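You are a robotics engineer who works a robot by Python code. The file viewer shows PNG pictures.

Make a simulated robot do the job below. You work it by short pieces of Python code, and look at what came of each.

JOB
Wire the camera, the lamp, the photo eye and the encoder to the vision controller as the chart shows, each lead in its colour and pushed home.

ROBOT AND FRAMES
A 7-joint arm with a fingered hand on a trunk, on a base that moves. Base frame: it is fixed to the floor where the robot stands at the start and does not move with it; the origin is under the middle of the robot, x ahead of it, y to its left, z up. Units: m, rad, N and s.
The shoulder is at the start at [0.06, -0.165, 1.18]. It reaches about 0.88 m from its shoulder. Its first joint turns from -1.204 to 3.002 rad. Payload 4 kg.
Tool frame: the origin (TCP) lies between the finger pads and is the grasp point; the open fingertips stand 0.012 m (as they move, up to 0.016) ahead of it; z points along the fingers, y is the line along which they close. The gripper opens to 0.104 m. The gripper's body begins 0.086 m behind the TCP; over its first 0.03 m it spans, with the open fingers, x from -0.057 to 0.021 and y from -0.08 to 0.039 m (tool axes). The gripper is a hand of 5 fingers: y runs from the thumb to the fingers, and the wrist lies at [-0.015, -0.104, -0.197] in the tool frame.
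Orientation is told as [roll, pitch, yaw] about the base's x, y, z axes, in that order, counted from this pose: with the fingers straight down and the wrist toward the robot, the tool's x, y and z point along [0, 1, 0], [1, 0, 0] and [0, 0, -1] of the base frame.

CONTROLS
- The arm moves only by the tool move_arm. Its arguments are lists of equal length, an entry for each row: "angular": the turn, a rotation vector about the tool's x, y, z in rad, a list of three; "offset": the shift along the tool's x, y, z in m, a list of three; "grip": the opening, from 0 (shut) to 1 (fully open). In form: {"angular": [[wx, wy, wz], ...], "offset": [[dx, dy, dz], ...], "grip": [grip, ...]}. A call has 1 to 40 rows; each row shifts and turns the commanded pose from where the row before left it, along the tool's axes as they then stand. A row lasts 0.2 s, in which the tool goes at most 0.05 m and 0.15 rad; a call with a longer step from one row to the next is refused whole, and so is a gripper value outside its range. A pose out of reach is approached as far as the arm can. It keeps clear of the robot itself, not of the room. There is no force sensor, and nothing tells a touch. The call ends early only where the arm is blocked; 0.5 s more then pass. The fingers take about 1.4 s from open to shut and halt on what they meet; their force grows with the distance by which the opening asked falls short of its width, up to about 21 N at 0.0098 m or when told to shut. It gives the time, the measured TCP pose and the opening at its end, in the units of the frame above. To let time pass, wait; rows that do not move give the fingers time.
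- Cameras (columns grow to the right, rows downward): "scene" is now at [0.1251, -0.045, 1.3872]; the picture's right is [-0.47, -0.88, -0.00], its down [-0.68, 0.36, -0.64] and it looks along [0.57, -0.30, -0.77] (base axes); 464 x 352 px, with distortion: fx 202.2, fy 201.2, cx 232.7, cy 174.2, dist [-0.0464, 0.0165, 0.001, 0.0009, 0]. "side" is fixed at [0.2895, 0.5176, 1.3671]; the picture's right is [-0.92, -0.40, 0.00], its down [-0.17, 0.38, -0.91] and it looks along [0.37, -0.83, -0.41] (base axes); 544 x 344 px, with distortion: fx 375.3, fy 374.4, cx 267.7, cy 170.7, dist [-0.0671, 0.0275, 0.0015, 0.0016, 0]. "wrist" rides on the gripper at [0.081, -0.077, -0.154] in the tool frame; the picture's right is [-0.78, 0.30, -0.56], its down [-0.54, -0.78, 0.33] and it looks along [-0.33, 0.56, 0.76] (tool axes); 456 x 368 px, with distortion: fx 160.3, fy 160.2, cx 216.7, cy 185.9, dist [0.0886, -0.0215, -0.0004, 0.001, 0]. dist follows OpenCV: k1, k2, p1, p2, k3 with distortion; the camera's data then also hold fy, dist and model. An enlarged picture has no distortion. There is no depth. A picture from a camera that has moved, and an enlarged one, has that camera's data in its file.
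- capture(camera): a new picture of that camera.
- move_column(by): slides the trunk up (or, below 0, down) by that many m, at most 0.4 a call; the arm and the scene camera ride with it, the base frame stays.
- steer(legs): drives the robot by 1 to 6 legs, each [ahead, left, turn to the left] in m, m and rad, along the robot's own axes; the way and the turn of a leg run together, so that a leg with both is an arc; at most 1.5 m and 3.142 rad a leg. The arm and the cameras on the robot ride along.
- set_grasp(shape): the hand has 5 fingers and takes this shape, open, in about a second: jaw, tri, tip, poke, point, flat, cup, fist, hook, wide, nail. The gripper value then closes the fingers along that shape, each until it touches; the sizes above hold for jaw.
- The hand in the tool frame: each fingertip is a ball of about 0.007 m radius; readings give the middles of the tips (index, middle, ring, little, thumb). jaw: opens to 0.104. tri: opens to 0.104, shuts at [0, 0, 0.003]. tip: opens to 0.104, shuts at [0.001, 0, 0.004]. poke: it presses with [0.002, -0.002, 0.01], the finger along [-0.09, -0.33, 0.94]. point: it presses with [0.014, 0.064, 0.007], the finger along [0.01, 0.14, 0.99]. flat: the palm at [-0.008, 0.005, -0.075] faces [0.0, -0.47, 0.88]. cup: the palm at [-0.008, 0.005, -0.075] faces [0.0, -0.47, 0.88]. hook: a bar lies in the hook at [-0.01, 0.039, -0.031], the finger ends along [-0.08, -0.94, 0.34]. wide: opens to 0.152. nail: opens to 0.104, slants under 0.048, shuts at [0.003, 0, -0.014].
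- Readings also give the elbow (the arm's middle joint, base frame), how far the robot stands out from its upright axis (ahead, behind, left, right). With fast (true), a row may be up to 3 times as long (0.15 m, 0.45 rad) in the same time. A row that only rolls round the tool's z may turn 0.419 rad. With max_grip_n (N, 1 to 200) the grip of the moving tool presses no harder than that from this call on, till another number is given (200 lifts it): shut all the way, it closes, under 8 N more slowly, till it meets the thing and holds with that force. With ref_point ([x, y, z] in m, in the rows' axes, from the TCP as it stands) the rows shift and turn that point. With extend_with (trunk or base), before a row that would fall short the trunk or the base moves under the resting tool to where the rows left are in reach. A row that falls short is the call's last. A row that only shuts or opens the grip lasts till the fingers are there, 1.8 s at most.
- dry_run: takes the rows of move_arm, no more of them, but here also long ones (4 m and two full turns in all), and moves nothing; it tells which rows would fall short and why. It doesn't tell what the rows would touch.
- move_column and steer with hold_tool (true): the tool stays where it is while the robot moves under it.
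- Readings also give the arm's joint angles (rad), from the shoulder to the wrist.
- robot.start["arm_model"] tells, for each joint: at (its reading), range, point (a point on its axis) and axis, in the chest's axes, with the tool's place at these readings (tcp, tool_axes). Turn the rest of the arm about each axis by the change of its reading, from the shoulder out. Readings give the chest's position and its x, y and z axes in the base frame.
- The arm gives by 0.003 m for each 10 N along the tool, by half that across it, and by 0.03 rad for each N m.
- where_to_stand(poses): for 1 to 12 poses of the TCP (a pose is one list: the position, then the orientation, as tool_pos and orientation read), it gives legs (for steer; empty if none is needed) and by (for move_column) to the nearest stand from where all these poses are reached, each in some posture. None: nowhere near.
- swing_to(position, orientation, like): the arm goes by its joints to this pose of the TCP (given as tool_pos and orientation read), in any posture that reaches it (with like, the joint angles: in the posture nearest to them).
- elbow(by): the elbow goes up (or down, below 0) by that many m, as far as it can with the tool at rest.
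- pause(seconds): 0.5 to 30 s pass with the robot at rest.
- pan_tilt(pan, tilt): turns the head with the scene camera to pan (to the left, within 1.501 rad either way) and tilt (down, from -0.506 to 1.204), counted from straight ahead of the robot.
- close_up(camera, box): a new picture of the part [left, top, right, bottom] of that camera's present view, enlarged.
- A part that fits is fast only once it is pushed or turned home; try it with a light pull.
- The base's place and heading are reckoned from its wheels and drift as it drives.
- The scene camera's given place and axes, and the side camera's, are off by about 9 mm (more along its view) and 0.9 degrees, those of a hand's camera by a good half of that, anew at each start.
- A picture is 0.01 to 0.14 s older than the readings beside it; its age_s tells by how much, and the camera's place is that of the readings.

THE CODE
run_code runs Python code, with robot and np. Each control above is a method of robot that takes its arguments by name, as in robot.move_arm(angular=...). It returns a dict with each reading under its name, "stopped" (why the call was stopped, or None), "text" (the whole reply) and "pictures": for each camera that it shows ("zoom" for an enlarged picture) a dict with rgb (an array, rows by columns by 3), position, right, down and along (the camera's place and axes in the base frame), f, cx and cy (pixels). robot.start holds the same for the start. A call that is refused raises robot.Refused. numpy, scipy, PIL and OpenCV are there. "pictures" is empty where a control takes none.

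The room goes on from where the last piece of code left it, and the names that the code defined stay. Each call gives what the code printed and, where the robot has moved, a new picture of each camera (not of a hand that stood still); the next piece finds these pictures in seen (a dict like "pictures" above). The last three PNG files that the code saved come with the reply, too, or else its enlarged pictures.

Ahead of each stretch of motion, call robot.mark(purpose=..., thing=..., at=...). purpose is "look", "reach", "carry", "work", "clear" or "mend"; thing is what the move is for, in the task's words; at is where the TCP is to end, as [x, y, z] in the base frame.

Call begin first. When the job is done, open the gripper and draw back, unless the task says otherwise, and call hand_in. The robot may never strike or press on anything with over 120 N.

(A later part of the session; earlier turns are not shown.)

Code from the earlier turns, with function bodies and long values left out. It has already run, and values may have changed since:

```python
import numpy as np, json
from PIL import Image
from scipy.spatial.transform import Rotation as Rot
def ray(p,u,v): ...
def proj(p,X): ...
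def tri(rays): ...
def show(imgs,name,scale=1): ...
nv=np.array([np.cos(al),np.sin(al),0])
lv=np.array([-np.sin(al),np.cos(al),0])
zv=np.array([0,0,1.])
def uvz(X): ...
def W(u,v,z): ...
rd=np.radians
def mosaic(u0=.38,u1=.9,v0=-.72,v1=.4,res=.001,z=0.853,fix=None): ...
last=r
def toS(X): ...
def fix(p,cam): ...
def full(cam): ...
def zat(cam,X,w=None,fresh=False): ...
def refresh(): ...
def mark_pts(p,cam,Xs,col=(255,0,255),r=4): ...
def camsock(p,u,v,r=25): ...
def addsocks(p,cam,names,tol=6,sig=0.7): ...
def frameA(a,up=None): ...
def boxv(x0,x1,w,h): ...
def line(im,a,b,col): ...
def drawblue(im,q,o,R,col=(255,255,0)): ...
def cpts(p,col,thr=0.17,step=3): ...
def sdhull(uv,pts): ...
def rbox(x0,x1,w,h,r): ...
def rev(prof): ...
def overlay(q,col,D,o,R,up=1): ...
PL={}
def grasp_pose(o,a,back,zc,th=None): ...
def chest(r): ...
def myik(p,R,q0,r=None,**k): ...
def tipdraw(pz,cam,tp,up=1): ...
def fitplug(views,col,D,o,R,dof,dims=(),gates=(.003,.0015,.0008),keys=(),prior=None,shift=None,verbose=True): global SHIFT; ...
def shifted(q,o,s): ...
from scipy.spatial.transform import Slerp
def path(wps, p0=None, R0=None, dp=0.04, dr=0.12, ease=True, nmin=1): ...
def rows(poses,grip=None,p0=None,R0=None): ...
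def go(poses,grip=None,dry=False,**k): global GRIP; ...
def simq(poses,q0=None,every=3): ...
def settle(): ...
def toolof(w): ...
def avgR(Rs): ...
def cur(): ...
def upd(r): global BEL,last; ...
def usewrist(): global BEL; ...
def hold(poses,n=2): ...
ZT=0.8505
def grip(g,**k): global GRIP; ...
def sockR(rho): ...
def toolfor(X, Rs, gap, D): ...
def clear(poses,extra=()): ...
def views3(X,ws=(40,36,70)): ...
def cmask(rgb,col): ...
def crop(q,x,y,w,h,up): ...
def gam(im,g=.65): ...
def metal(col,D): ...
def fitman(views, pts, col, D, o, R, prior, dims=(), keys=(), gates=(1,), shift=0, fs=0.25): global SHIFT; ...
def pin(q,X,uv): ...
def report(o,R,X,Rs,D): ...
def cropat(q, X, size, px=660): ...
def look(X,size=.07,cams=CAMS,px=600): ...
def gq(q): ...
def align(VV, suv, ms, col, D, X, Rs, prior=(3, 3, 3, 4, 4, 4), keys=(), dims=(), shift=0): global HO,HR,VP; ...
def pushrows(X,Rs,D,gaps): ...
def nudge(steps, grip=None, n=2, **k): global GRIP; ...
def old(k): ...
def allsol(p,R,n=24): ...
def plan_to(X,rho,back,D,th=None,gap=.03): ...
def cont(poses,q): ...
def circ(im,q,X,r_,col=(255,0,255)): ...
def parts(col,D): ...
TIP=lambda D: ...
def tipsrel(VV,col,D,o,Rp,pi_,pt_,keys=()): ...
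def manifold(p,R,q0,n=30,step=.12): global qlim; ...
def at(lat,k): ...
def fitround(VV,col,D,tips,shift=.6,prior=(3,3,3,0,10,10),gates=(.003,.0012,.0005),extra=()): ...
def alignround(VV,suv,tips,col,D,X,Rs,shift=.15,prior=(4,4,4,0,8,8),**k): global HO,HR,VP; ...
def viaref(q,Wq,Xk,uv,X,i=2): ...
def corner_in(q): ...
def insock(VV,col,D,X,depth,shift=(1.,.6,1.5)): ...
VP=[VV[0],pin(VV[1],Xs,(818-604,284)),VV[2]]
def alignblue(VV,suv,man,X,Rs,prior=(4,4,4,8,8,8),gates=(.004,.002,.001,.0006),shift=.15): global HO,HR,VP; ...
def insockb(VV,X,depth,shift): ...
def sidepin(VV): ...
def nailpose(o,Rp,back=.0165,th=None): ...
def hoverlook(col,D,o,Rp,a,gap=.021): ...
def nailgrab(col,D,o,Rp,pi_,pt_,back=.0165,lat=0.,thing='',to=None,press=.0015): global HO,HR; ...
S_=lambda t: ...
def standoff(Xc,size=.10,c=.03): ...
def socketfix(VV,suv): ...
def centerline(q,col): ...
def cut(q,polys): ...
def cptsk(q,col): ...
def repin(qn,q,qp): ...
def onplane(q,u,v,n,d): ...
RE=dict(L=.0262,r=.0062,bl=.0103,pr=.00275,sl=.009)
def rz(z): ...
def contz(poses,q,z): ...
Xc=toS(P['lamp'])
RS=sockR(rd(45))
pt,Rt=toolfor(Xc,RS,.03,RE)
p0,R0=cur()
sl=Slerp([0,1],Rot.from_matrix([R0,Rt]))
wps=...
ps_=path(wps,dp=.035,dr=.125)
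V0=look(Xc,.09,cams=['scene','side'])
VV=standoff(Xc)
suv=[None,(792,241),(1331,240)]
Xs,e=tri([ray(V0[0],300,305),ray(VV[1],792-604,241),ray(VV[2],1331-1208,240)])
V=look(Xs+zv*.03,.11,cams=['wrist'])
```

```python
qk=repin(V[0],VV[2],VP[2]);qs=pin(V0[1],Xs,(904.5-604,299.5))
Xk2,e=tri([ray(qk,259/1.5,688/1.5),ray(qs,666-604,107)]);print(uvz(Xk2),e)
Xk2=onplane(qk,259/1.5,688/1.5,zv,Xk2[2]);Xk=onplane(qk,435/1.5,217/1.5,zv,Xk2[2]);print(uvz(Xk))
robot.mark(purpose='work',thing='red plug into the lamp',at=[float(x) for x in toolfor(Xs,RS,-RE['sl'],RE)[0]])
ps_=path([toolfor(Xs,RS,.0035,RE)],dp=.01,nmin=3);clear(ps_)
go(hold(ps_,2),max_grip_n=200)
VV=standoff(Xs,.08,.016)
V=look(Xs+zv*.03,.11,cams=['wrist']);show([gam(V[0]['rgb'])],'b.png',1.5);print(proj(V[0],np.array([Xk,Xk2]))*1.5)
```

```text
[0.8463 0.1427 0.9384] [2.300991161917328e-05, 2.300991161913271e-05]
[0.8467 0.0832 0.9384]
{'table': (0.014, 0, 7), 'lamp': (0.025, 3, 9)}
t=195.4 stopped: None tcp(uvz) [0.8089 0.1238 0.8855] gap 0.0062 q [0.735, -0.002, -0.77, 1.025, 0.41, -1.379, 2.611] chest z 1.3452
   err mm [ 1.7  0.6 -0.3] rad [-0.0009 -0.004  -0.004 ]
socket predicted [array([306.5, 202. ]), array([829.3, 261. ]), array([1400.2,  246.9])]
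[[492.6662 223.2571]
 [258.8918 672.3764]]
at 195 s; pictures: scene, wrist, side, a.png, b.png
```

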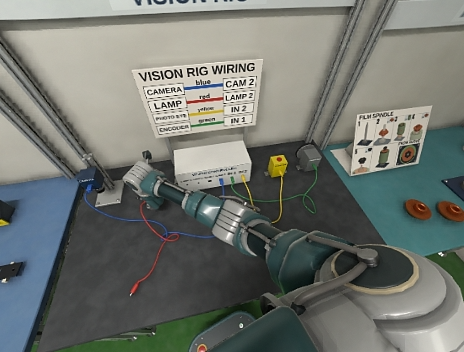

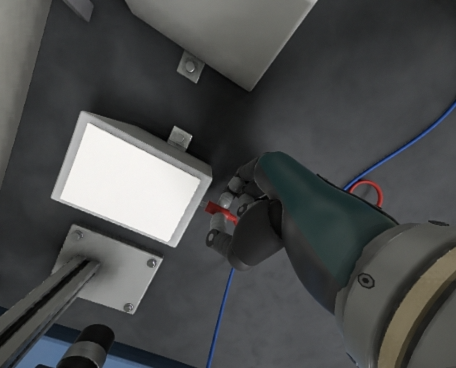

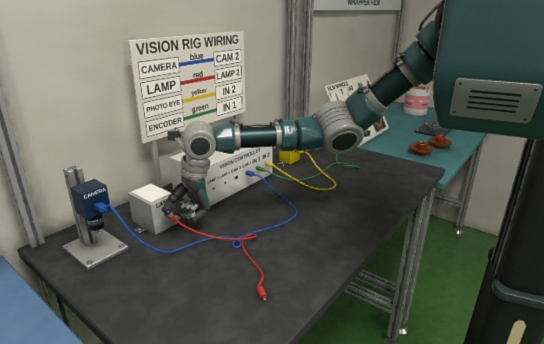

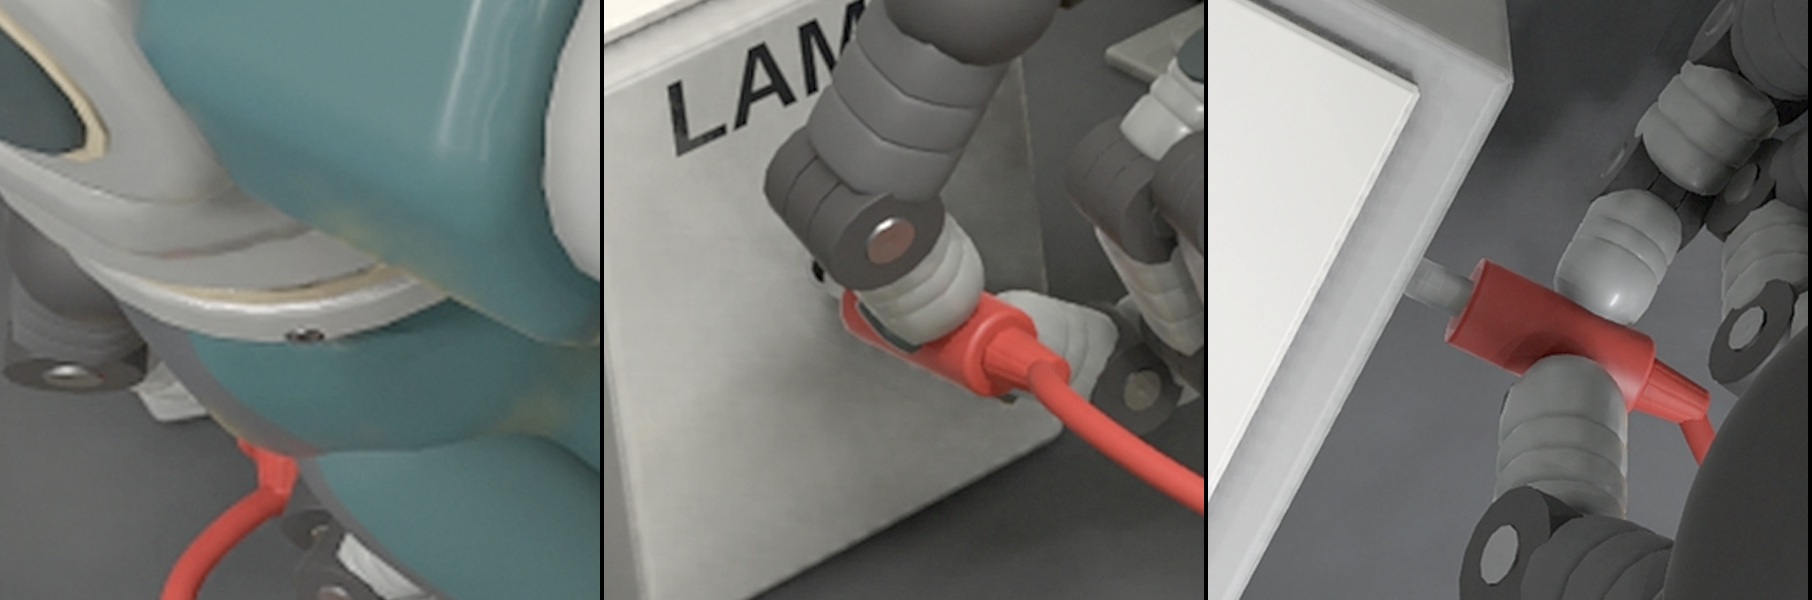

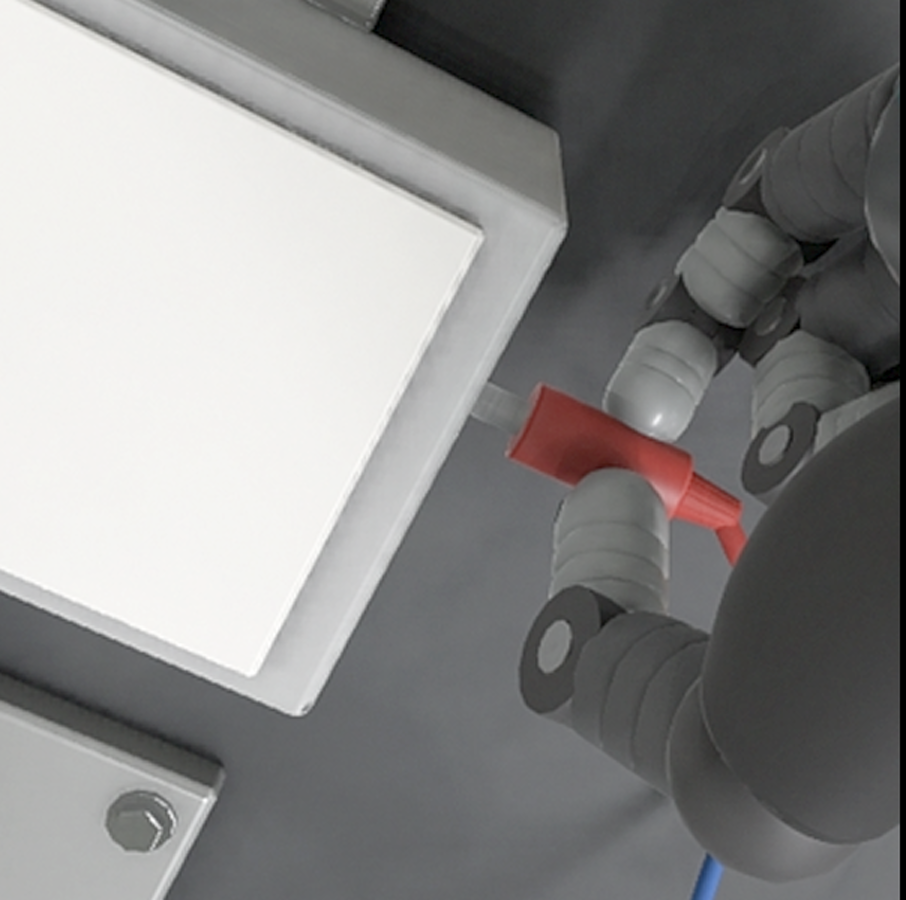

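```python
XL=onplane(VP[1],669-604,158,nv,Xs@nv);print('L corner predicted',proj(VV[1],XL)[0]+[604,0])
s1=proj(repin(VV[1],V0[1],qs),Xs)[0]+[604,0];s1b=viaref(VV[1],VV[1],XL,(677-604,157),Xs,1);print(s1,s1b)
s2=(viaref(VV[2],V[0],Xk,(484/1.5,233/1.5),Xs)+viaref(VV[2],V[0],Xk2,(254/1.5,678/1.5),Xs))/2
suv=[None,tuple((s1+s1b)/2),tuple(s2)]
o,Rp=alignround(VV,suv,[None,None,None],'red',RE,Xs,RS,shift=.25,prior=(3,3,3,0,3,3),gates=(.003,.0015,.0008,.0005))
dS=(np.array(suv[1])-[604,0]-proj(VV[1],Xs)[0])*8/7
Z=look(Xs-nv*.006,.03,cams=['side']);show([gam(Z[0]['rgb'])],'b.png')
```

```text
L corner predicted [674.2759 156.3647]
[832.0797 259.2113] [831.9702 261.5902]
fit [(50, 0.28), (164, 0.22), (184, 0.28)] sd [0.24 0.28 0.27 0.41 0.42] shift [[-0.6, -0.7], [-0.1, 0.0], [0.2, -0.0]]
in hand [ 0.02   -0.0007 -0.0101] axis [0.9723 0.0031 0.2336] theta 13.5 yaw 0.2
tip rel. socket (along,left,up) mm [-2.66  1.33  0.62] axis yaw/pitch deg [0.7 0.3] rot err [ 0.  -0.3  0.7]
at 195 s; pictures: fit.png, b.png
```

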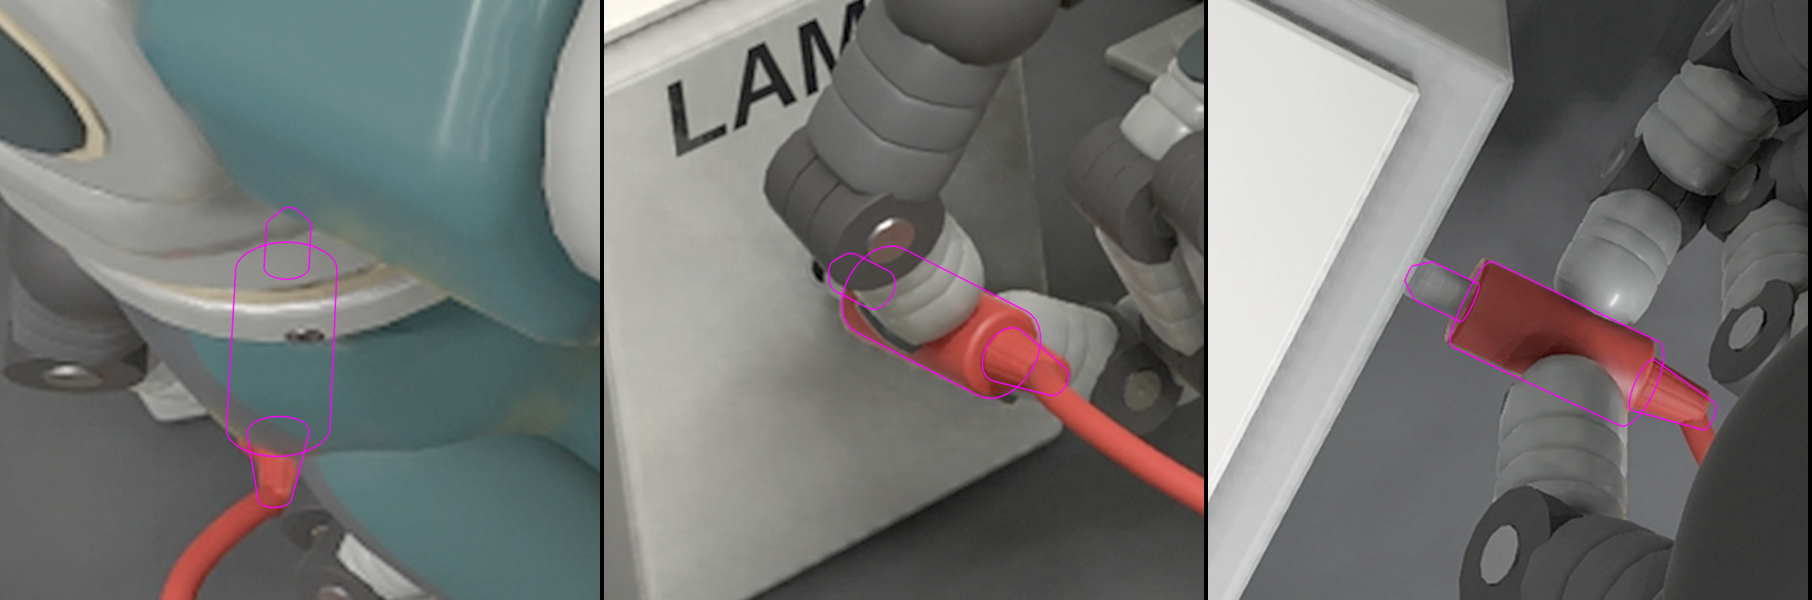

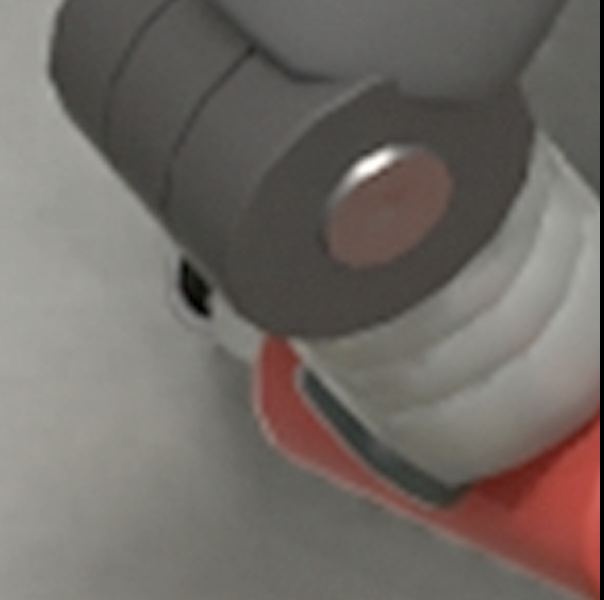

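```python
rw=pushrows(Xs,RS,RE,[.0024,.0015,0,-.0015,-.0035,-.0055,-.0075])
rw=[(p+zv*d+lv*.0001,R) for (p,R),d in zip(rw,[.0002,.0002,.0002,.0003,.0005,.0008,.0011])]
go(hold(rw),max_grip_n=200)
VV=sidepin(look(Xs-nv*.012,.07));show([gam(q['rgb']) for q in VV],'a.png')
insock(VV,'red',RE,Xs,.005,shift=(1.5,.1,1.5));
```

```text
t=197.4 stopped: None tcp(uvz) [0.8173 0.1225 0.886 ] gap 0.0059 q [0.759, -0.016, -0.754, 0.969, 0.422, -1.363, 2.594] chest z 1.3463
   err mm [-1.9  0.1 -0.1] rad [0.0031 0.0066 0.0029]
fit [(58, 0.32), (198, 0.32), (224, 0.37)] sd [0.42 0.23 0.24 0.67 0.41] shift [[-2.3, -2.8], [0.0, -0.0], [0.5, -0.2]]
body front to face mm 5.2 yaw/pitch deg [-0.1  1.5]
at 197 s; pictures: scene, wrist, side, a.png, fit.png
```

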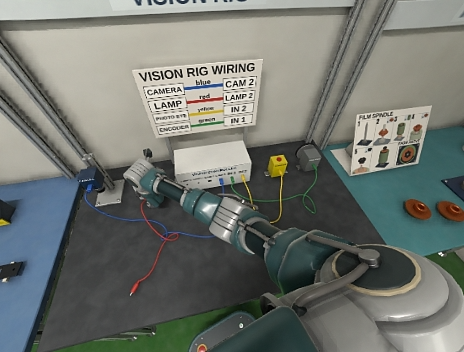

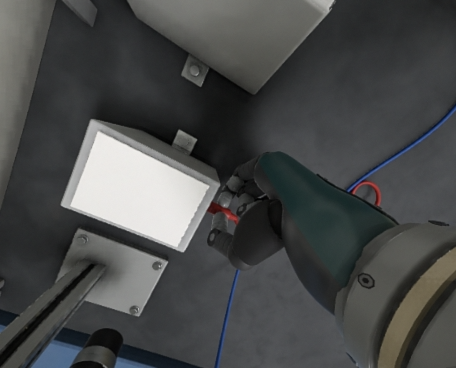

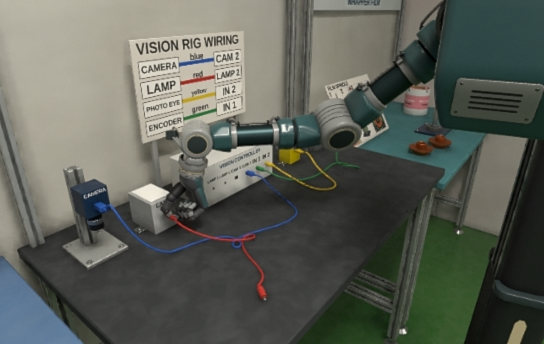

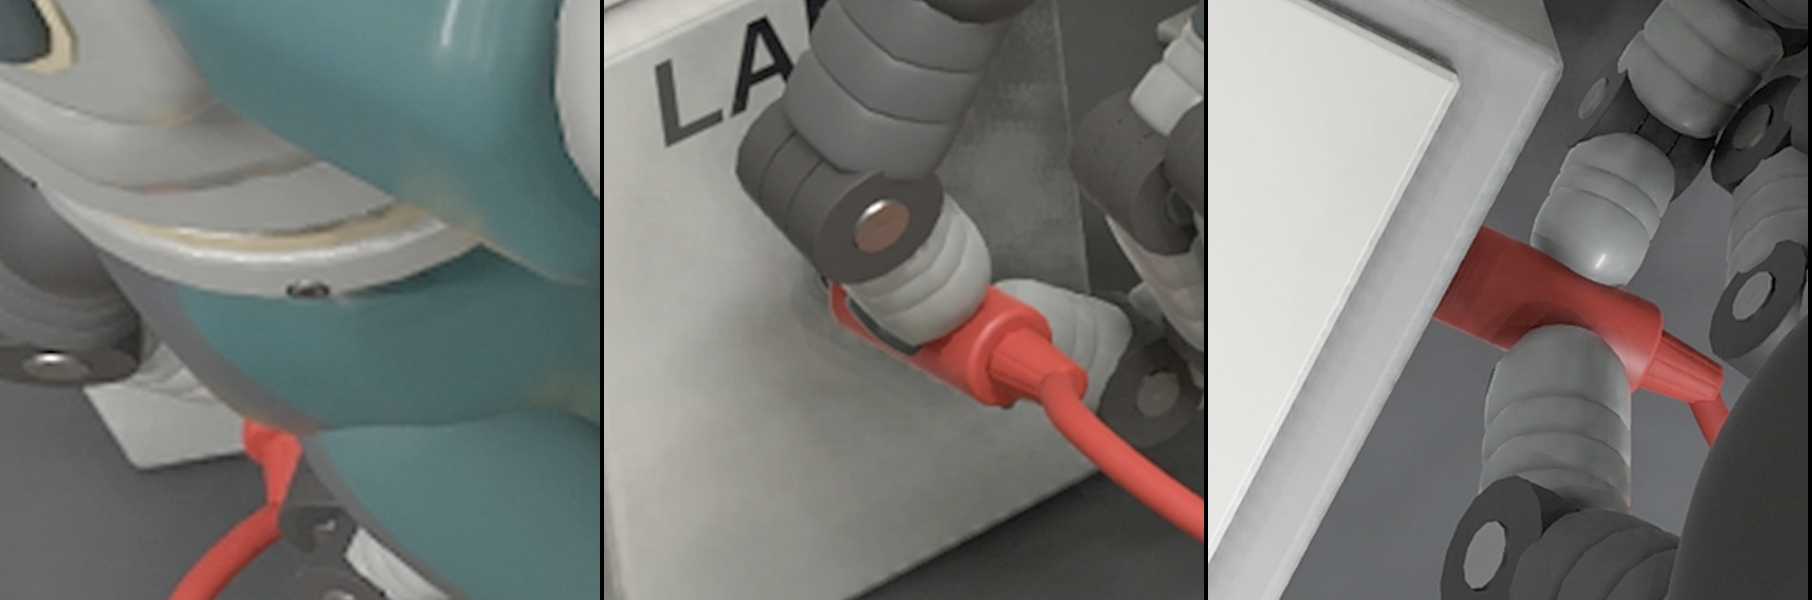

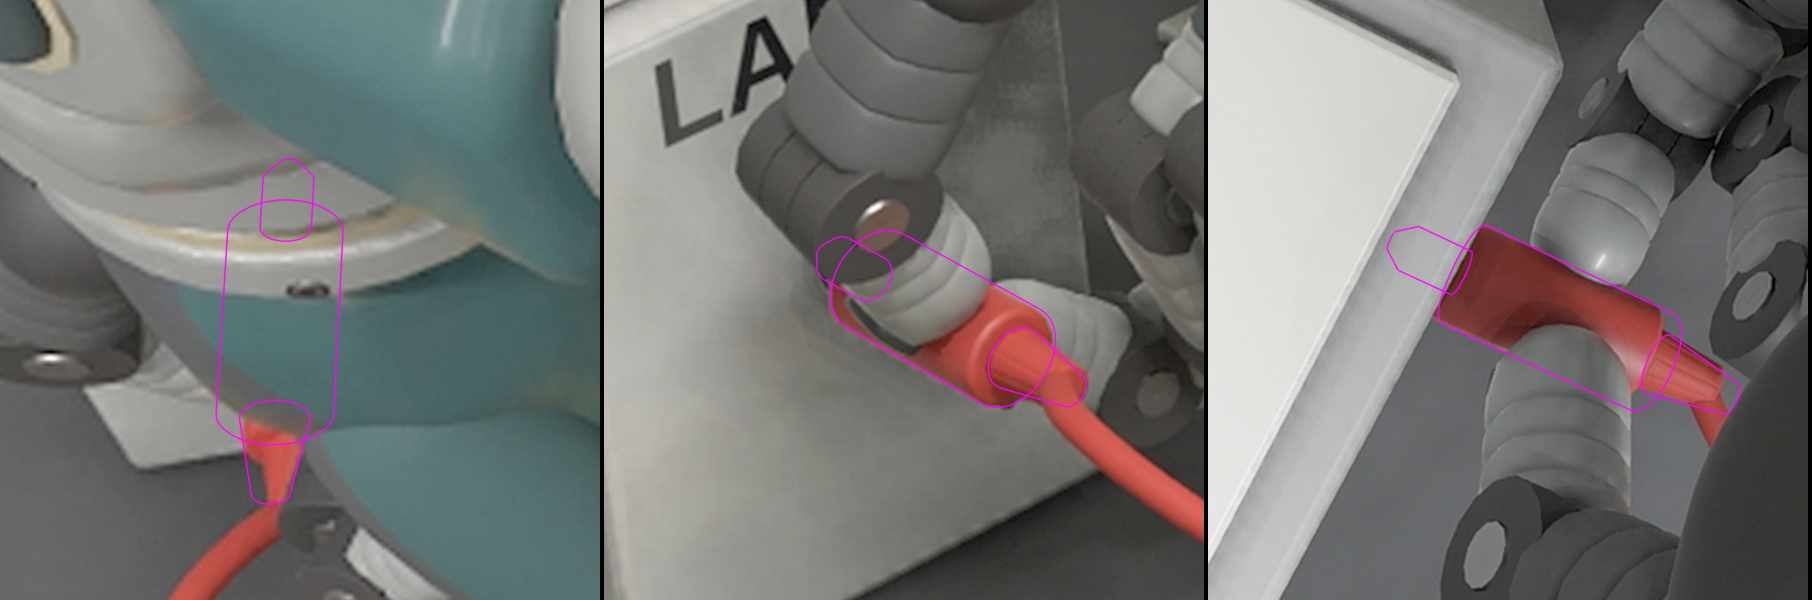

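```python
nudge([nv*.0015+zv*.0005+lv*.0002,nv*.0025+zv*.0004+lv*.0002,nv*.003+zv*.0004+lv*.0002,nv*.0025+zv*.0003+lv*.0002,nv*.0015+zv*.0001],n=2)
VV=sidepin(look(Xs-nv*.012,.07));show([gam(q['rgb']) for q in VV],'a.png')
insock(VV,'red',RE,Xs,.0085,shift=(1.5,.1,1.5));print(last['fingertips'][0],last['fingertips'][4])
```

```text
t=199.1 stopped: None tcp(uvz) [0.8251 0.1228 0.8874] gap 0.0061 q [0.784, -0.03, -0.747, 0.913, 0.426, -1.347, 2.574] chest z 1.3442
fit [(74, 0.37), (207, 0.33), (167, 0.36)] sd [0.44 0.23 0.24 0.7  0.46] shift [[0.1, 0.8], [0.0, -0.0], [-1.0, 0.5]]
body front to face mm -0.8 yaw/pitch deg [1.1 1. ]
[0.004, 0.0103, -0.013] [0.0005, -0.0108, -0.0162]
at 199 s; pictures: scene, wrist, side, a.png, fit.png
```

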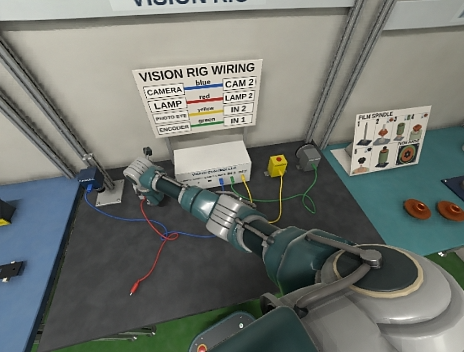

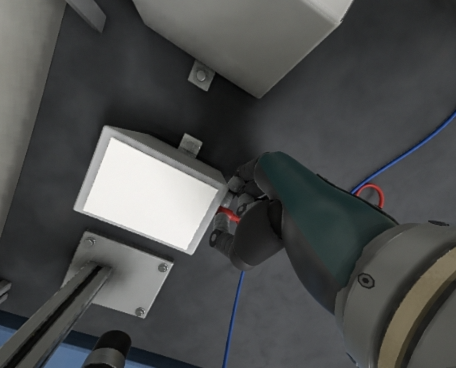

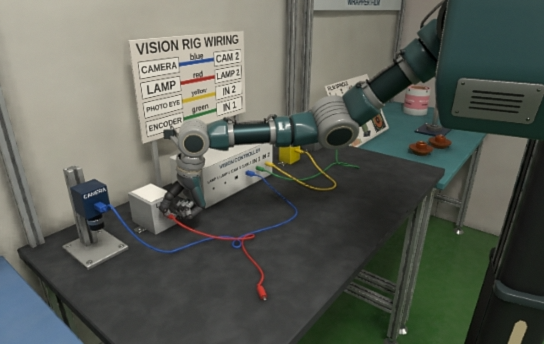

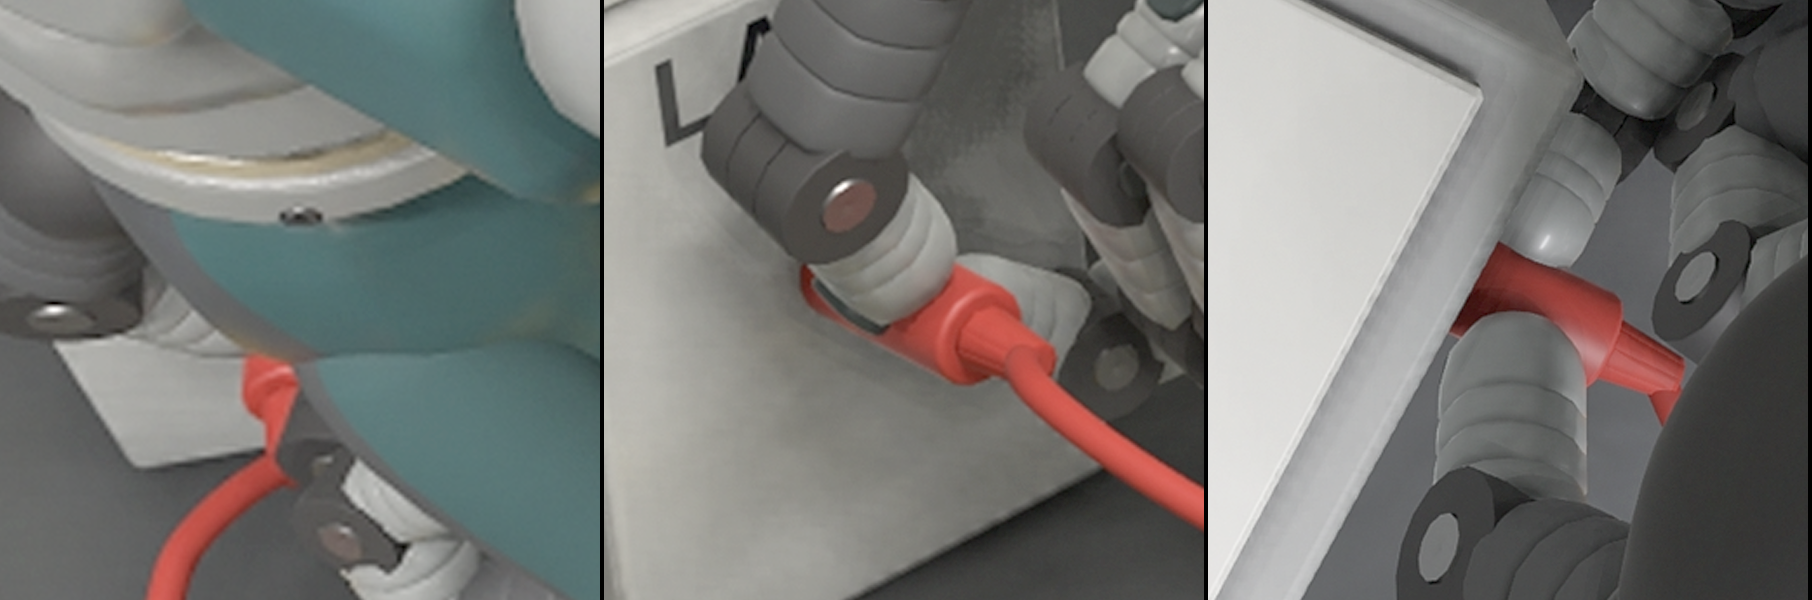

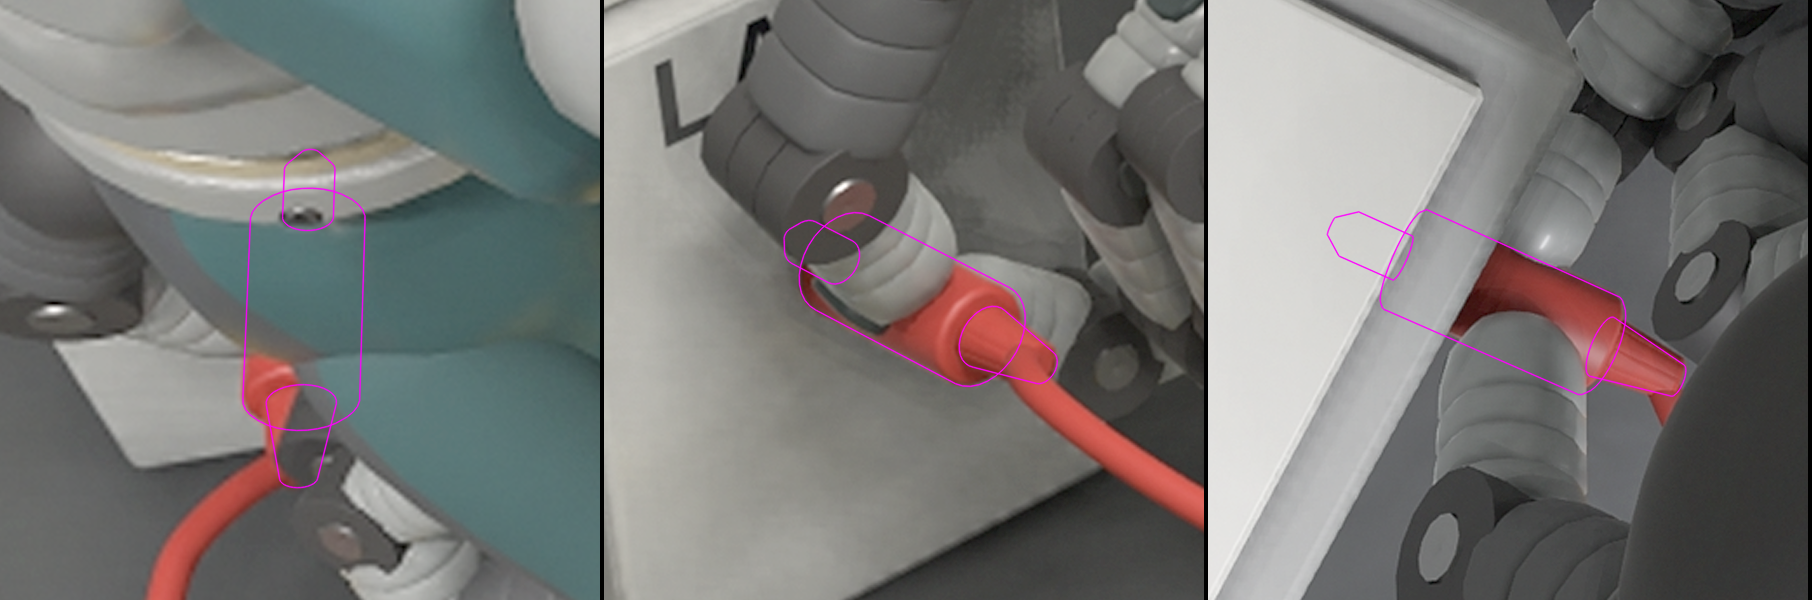

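```python
nudge([-nv*.004-zv*.0006-lv*.0002,-nv*.004-zv*.0006-lv*.0002,-nv*.003-zv*.0004],n=2)
VV=sidepin(look(Xs-nv*.012,.07))
insock(VV,'red',RE,Xs,.009,shift=(1.5,.1,1.5));print(last['fingertips'][0],last['fingertips'][4])
Image.fromarray(gam(mosaic(fix=fix))).save('m.png')
V=look(PL['r1'][0]-PL['r1'][1][:,0]*.012,.09,cams=['scene','side']);show([gam(q['rgb']) for q in V],'a.png')
```

```text
t=200.6 stopped: None tcp(uvz) [0.8213 0.122  0.8872] gap 0.0055 q [0.77, -0.005, -0.778, 0.97, 0.438, -1.356, 2.604] chest z 1.3461
fit [(54, 0.34), (211, 0.33), (169, 0.36)] sd [0.42 0.22 0.24 0.71 0.47] shift [[-1.6, -1.0], [0.0, -0.0], [-0.8, 0.7]]
body front to face mm -0.6 yaw/pitch deg [-0.5 -0.6]
[0.0025, 0.0087, -0.0128] [0.004, -0.0109, -0.015]
at 201 s; pictures: scene, wrist, side, fit.png, m.png, a.png
```

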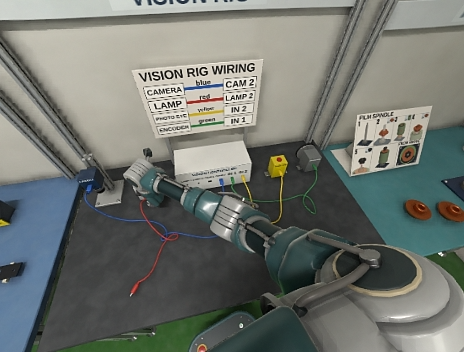

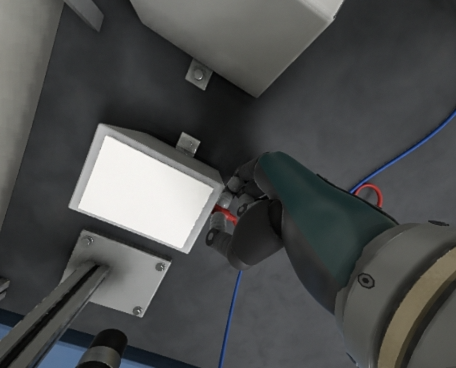

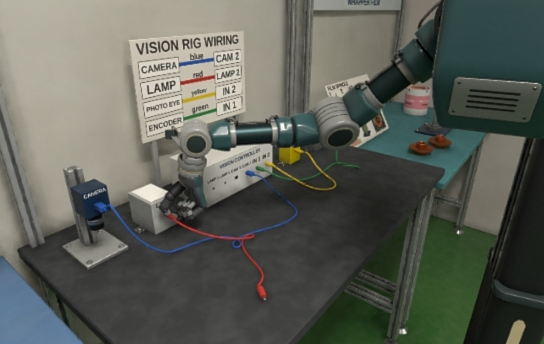

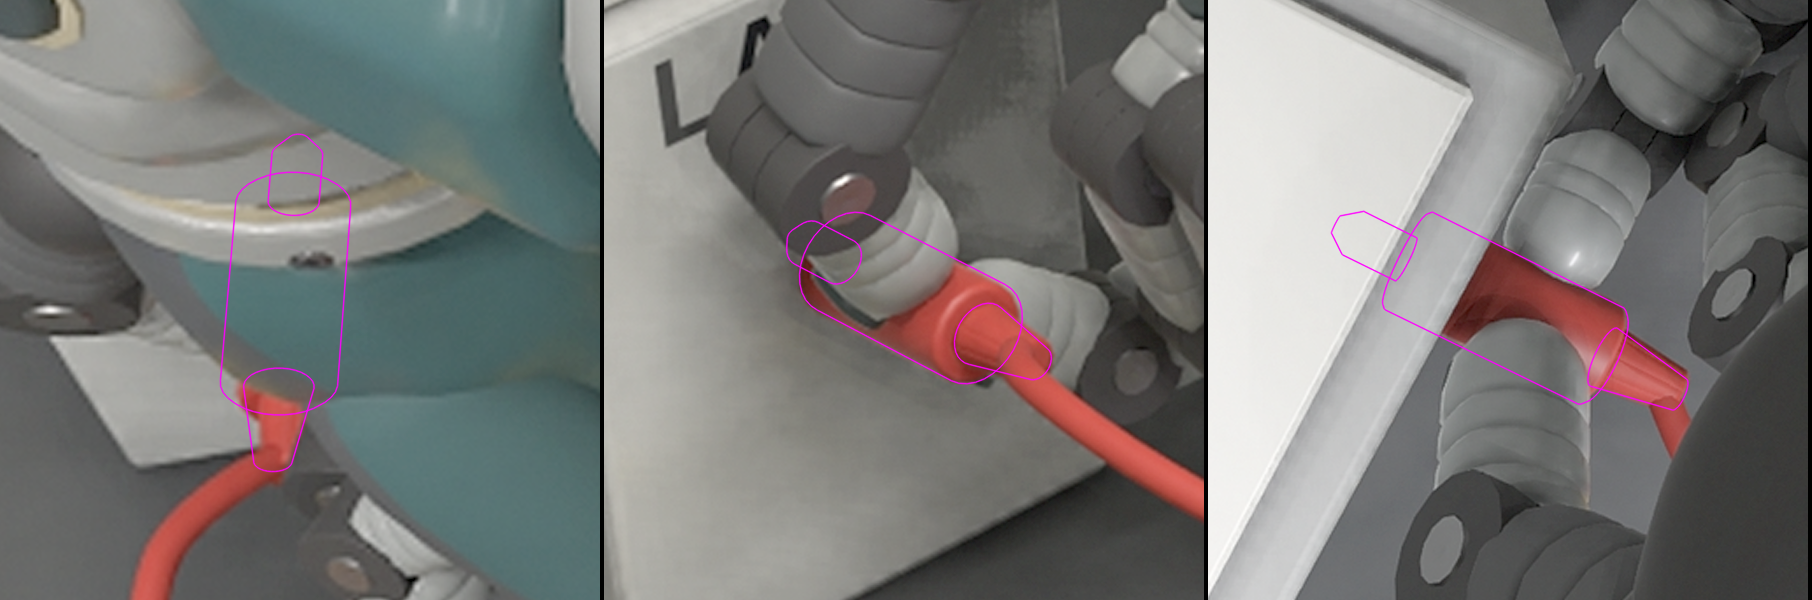

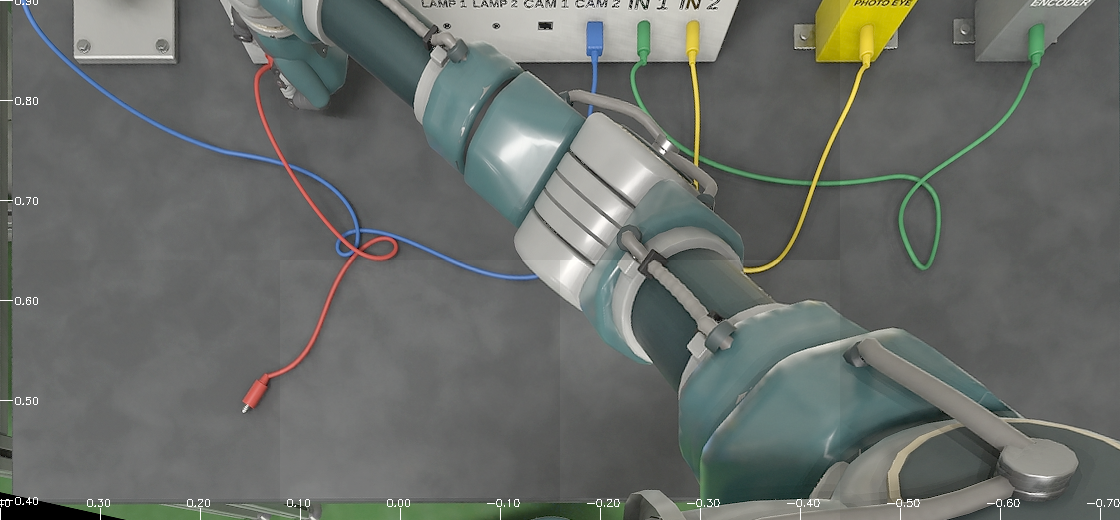

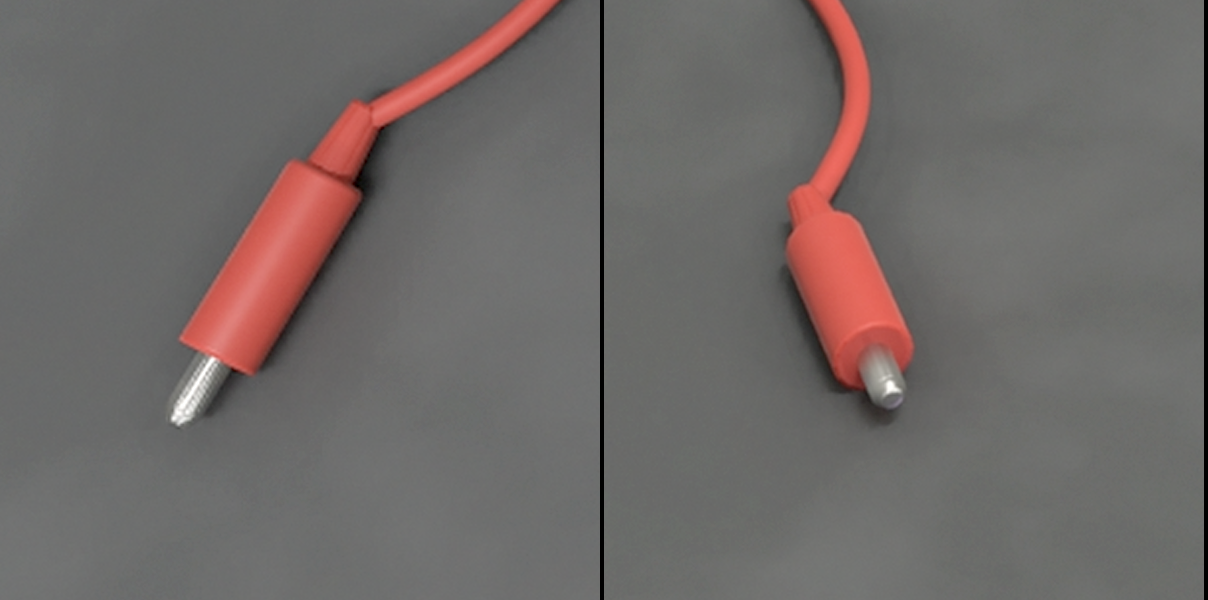

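```python
t0,t1=(175,424),(892-604,398)
Xt_,e=tri([ray(V[0],*t0),ray(V[1],*t1)]);Xr,e2=tri([ray(V[0],366,109),ray(V[1],806-604,197)]);print(uvz(Xt_),uvz(Xr),e,e2)
Rp=frameA((Xt_-Xr)*[1,1,0]);o=Xt_-Rp[:,0]*RE['sl']
o,Rp,_=fitman(V,[cpts(q,'red') for q in V],'red',RE,o,Rp,[3,3,2,0,1,5],gates=(.003,.0015,.0006),shift=.6,keys=[(0,TIP,*t0,.3),(1,TIP,*t1,.3)])
show([overlay(gq(shifted(q,o,s)),'red',RE,o,Rp) for q,s in zip(V,SHIFT)],'fit.png');PL['r1']=(o,Rp)
print(uvz(o),np.degrees(np.arctan2(Rp[1,0],Rp[0,0])))
pg,Rg,a=nailpose(o,Rp);hov=pg+zv*.019
p0,R0=cur();sl=Slerp([0,1],Rot.from_matrix([R0,Rg]))
wps=[(p0-R0[:,2]*.024-nv*.006,R0),(p0-R0[:,2]*.06-nv*.045+zv*.015,sl(.04).as_matrix()),(W(.62,.10,.975),sl(.52).as_matrix()),(hov+zv*.055+nv*.012-lv*.004,sl(.96).as_matrix()),(hov,Rg)]
ps_=path(wps,dp=.04,dr=.135);print(len(ps_),uvz(hov))
clear(ps_[1:],extra=['cam']);simq(ps_);go(ps_,grip=.2,dry=True);
```

```text
[0.4866 0.1549 0.8594] [0.5237 0.1306 0.8596] [0.0006213748616011362, 0.0006213748616009974] [0.0005329747010551053, 0.000532974701055127]
fit [(276, 0.22), (214, 0.23)] sd [0.4  0.44 0.67 0.45 0.28] shift [[0.6, 0.4], [-0.7, -0.0]]
[0.4938 0.1501 0.8596] 132.23090874591807
23 [0.5065 0.1418 0.864 ]
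{'table': (0.021, 21, 12)}
0 0.000 m0.42 [ 0.7   0.03 -0.71  1.12  0.39 -1.45  2.59] el [ 0.54 -0.19  1.1 ] wr [0.75 0.05 1.11]
3 0.000 m0.34 [ 0.49  0.12 -0.63  1.63  0.28 -1.67  2.39] el [ 0.49 -0.23  1.05] wr [0.67 0.01 1.15]
6 0.000 m0.37 [ 0.42  0.2  -0.71  1.83  0.27 -1.63  2.12] el [ 0.47 -0.27  1.05] wr [ 0.62 -0.01  1.16]
9 0.000 m0.47 [ 0.43  0.28 -0.83  1.94  0.3  -1.54  1.89] el [ 0.48 -0.29  1.05] wr [ 0.59 -0.01  1.16]
12 0.000 m0.51 [ 0.48  0.36 -0.97  2.01  0.33 -1.42  1.66] el [ 0.49 -0.31  1.06] wr [ 0.56 -0.01  1.16]
15 0.000 m0.49 [ 0.54  0.4  -1.12  2.03  0.36 -1.29  1.42] el [ 0.51 -0.32  1.07] wr [ 0.54 -0.01  1.15]
18 0.000 m0.53 [ 0.6   0.4  -1.27  1.99  0.39 -1.14  1.14] el [ 0.52 -0.31  1.08] wr [0.52 0.   1.13]
21 0.000 m0.66 [ 0.6   0.36 -1.4   1.85  0.38 -0.95  0.85] el [ 0.52 -0.3   1.08] wr [0.51 0.02 1.07]
22 0.000 m0.72 [ 0.57  0.35 -1.41  1.8   0.37 -0.9   0.81] el [ 0.51 -0.3   1.07] wr [0.5  0.02 1.05]
every row is in reach
fingertips at the last pose, as now bent (base frame): [[0.532, 0.015, 0.877], [0.539, -0.009, 0.919], [0.55, -0.024, 0.921], [0.558, -0.034, 0.923], [0.517, 0.002, 0.879]]
at 201 s; pictures: scene, wrist, side, fit.png
```

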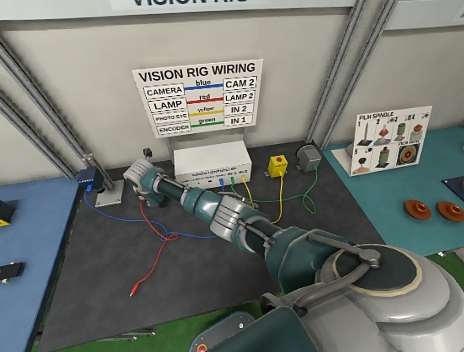

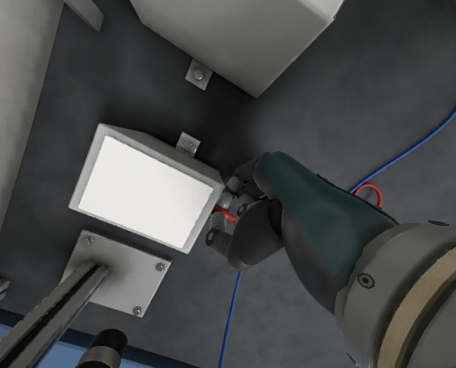

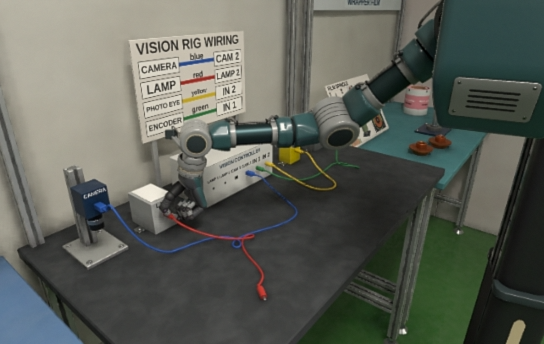

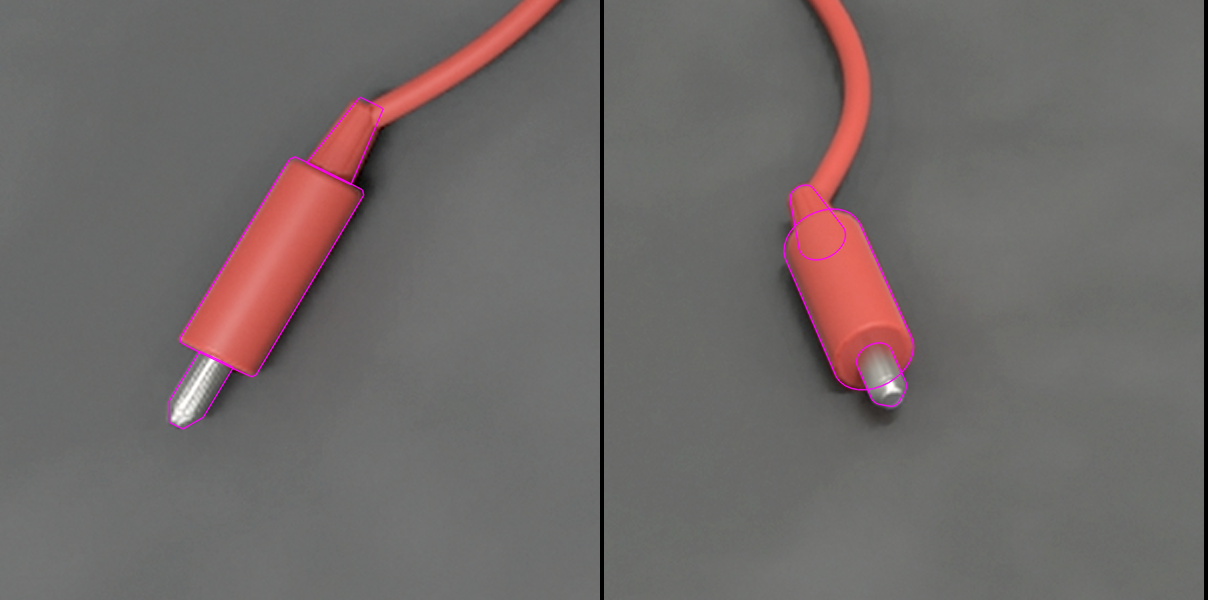

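```python
robot.mark(purpose='clear',thing='red plug in the lamp',at=[float(x) for x in ps_[3][0]])
r=robot.move_arm(angular=[[0,0,0]],offset=[[0,0,0]],grip=[.24]);GRIP=.24;upd(r)
go(ps_[:4],grip=.24)
V=look(Xs-nv*.012,.07);show([gam(q['rgb']) for q in V],'b.png')
robot.mark(purpose='reach',thing='second red plug (for LAMP 2)',at=[float(x) for x in pg])
ps_=path(wps[2:],dp=.04,dr=.135)
go(hold(ps_,1),grip=.2)
VV=hoverlook('red',RE,o,Rp,a)
```

```text
t=202.1 stopped: None tcp(uvz) [0.8194 0.1222 0.8863] gap 0.0246 q [0.768, -0.005, -0.78, 0.97, 0.438, -1.356, 2.606] chest z 1.3459
t=203.4 stopped: None tcp(uvz) [0.7391 0.0772 0.9509] gap 0.0251 q [0.611, 0.234, -0.831, 1.611, 0.447, -1.6, 2.564] chest z 1.3463
   err mm [-0.6  1.  -0.2] rad [-0.0013 -0.002  -0.0041]
t=207.6 stopped: None tcp(uvz) [0.5067 0.1414 0.8653] gap 0.0215 q [0.773, 0.353, -1.635, 1.784, 0.379, -0.82, 1.037] chest z 1.3466
   err mm [ 0.1 -0.5  1.3] rad [0.0063 0.0026 0.0029]
at 208 s; pictures: scene, wrist, side, b.png, a.png
```

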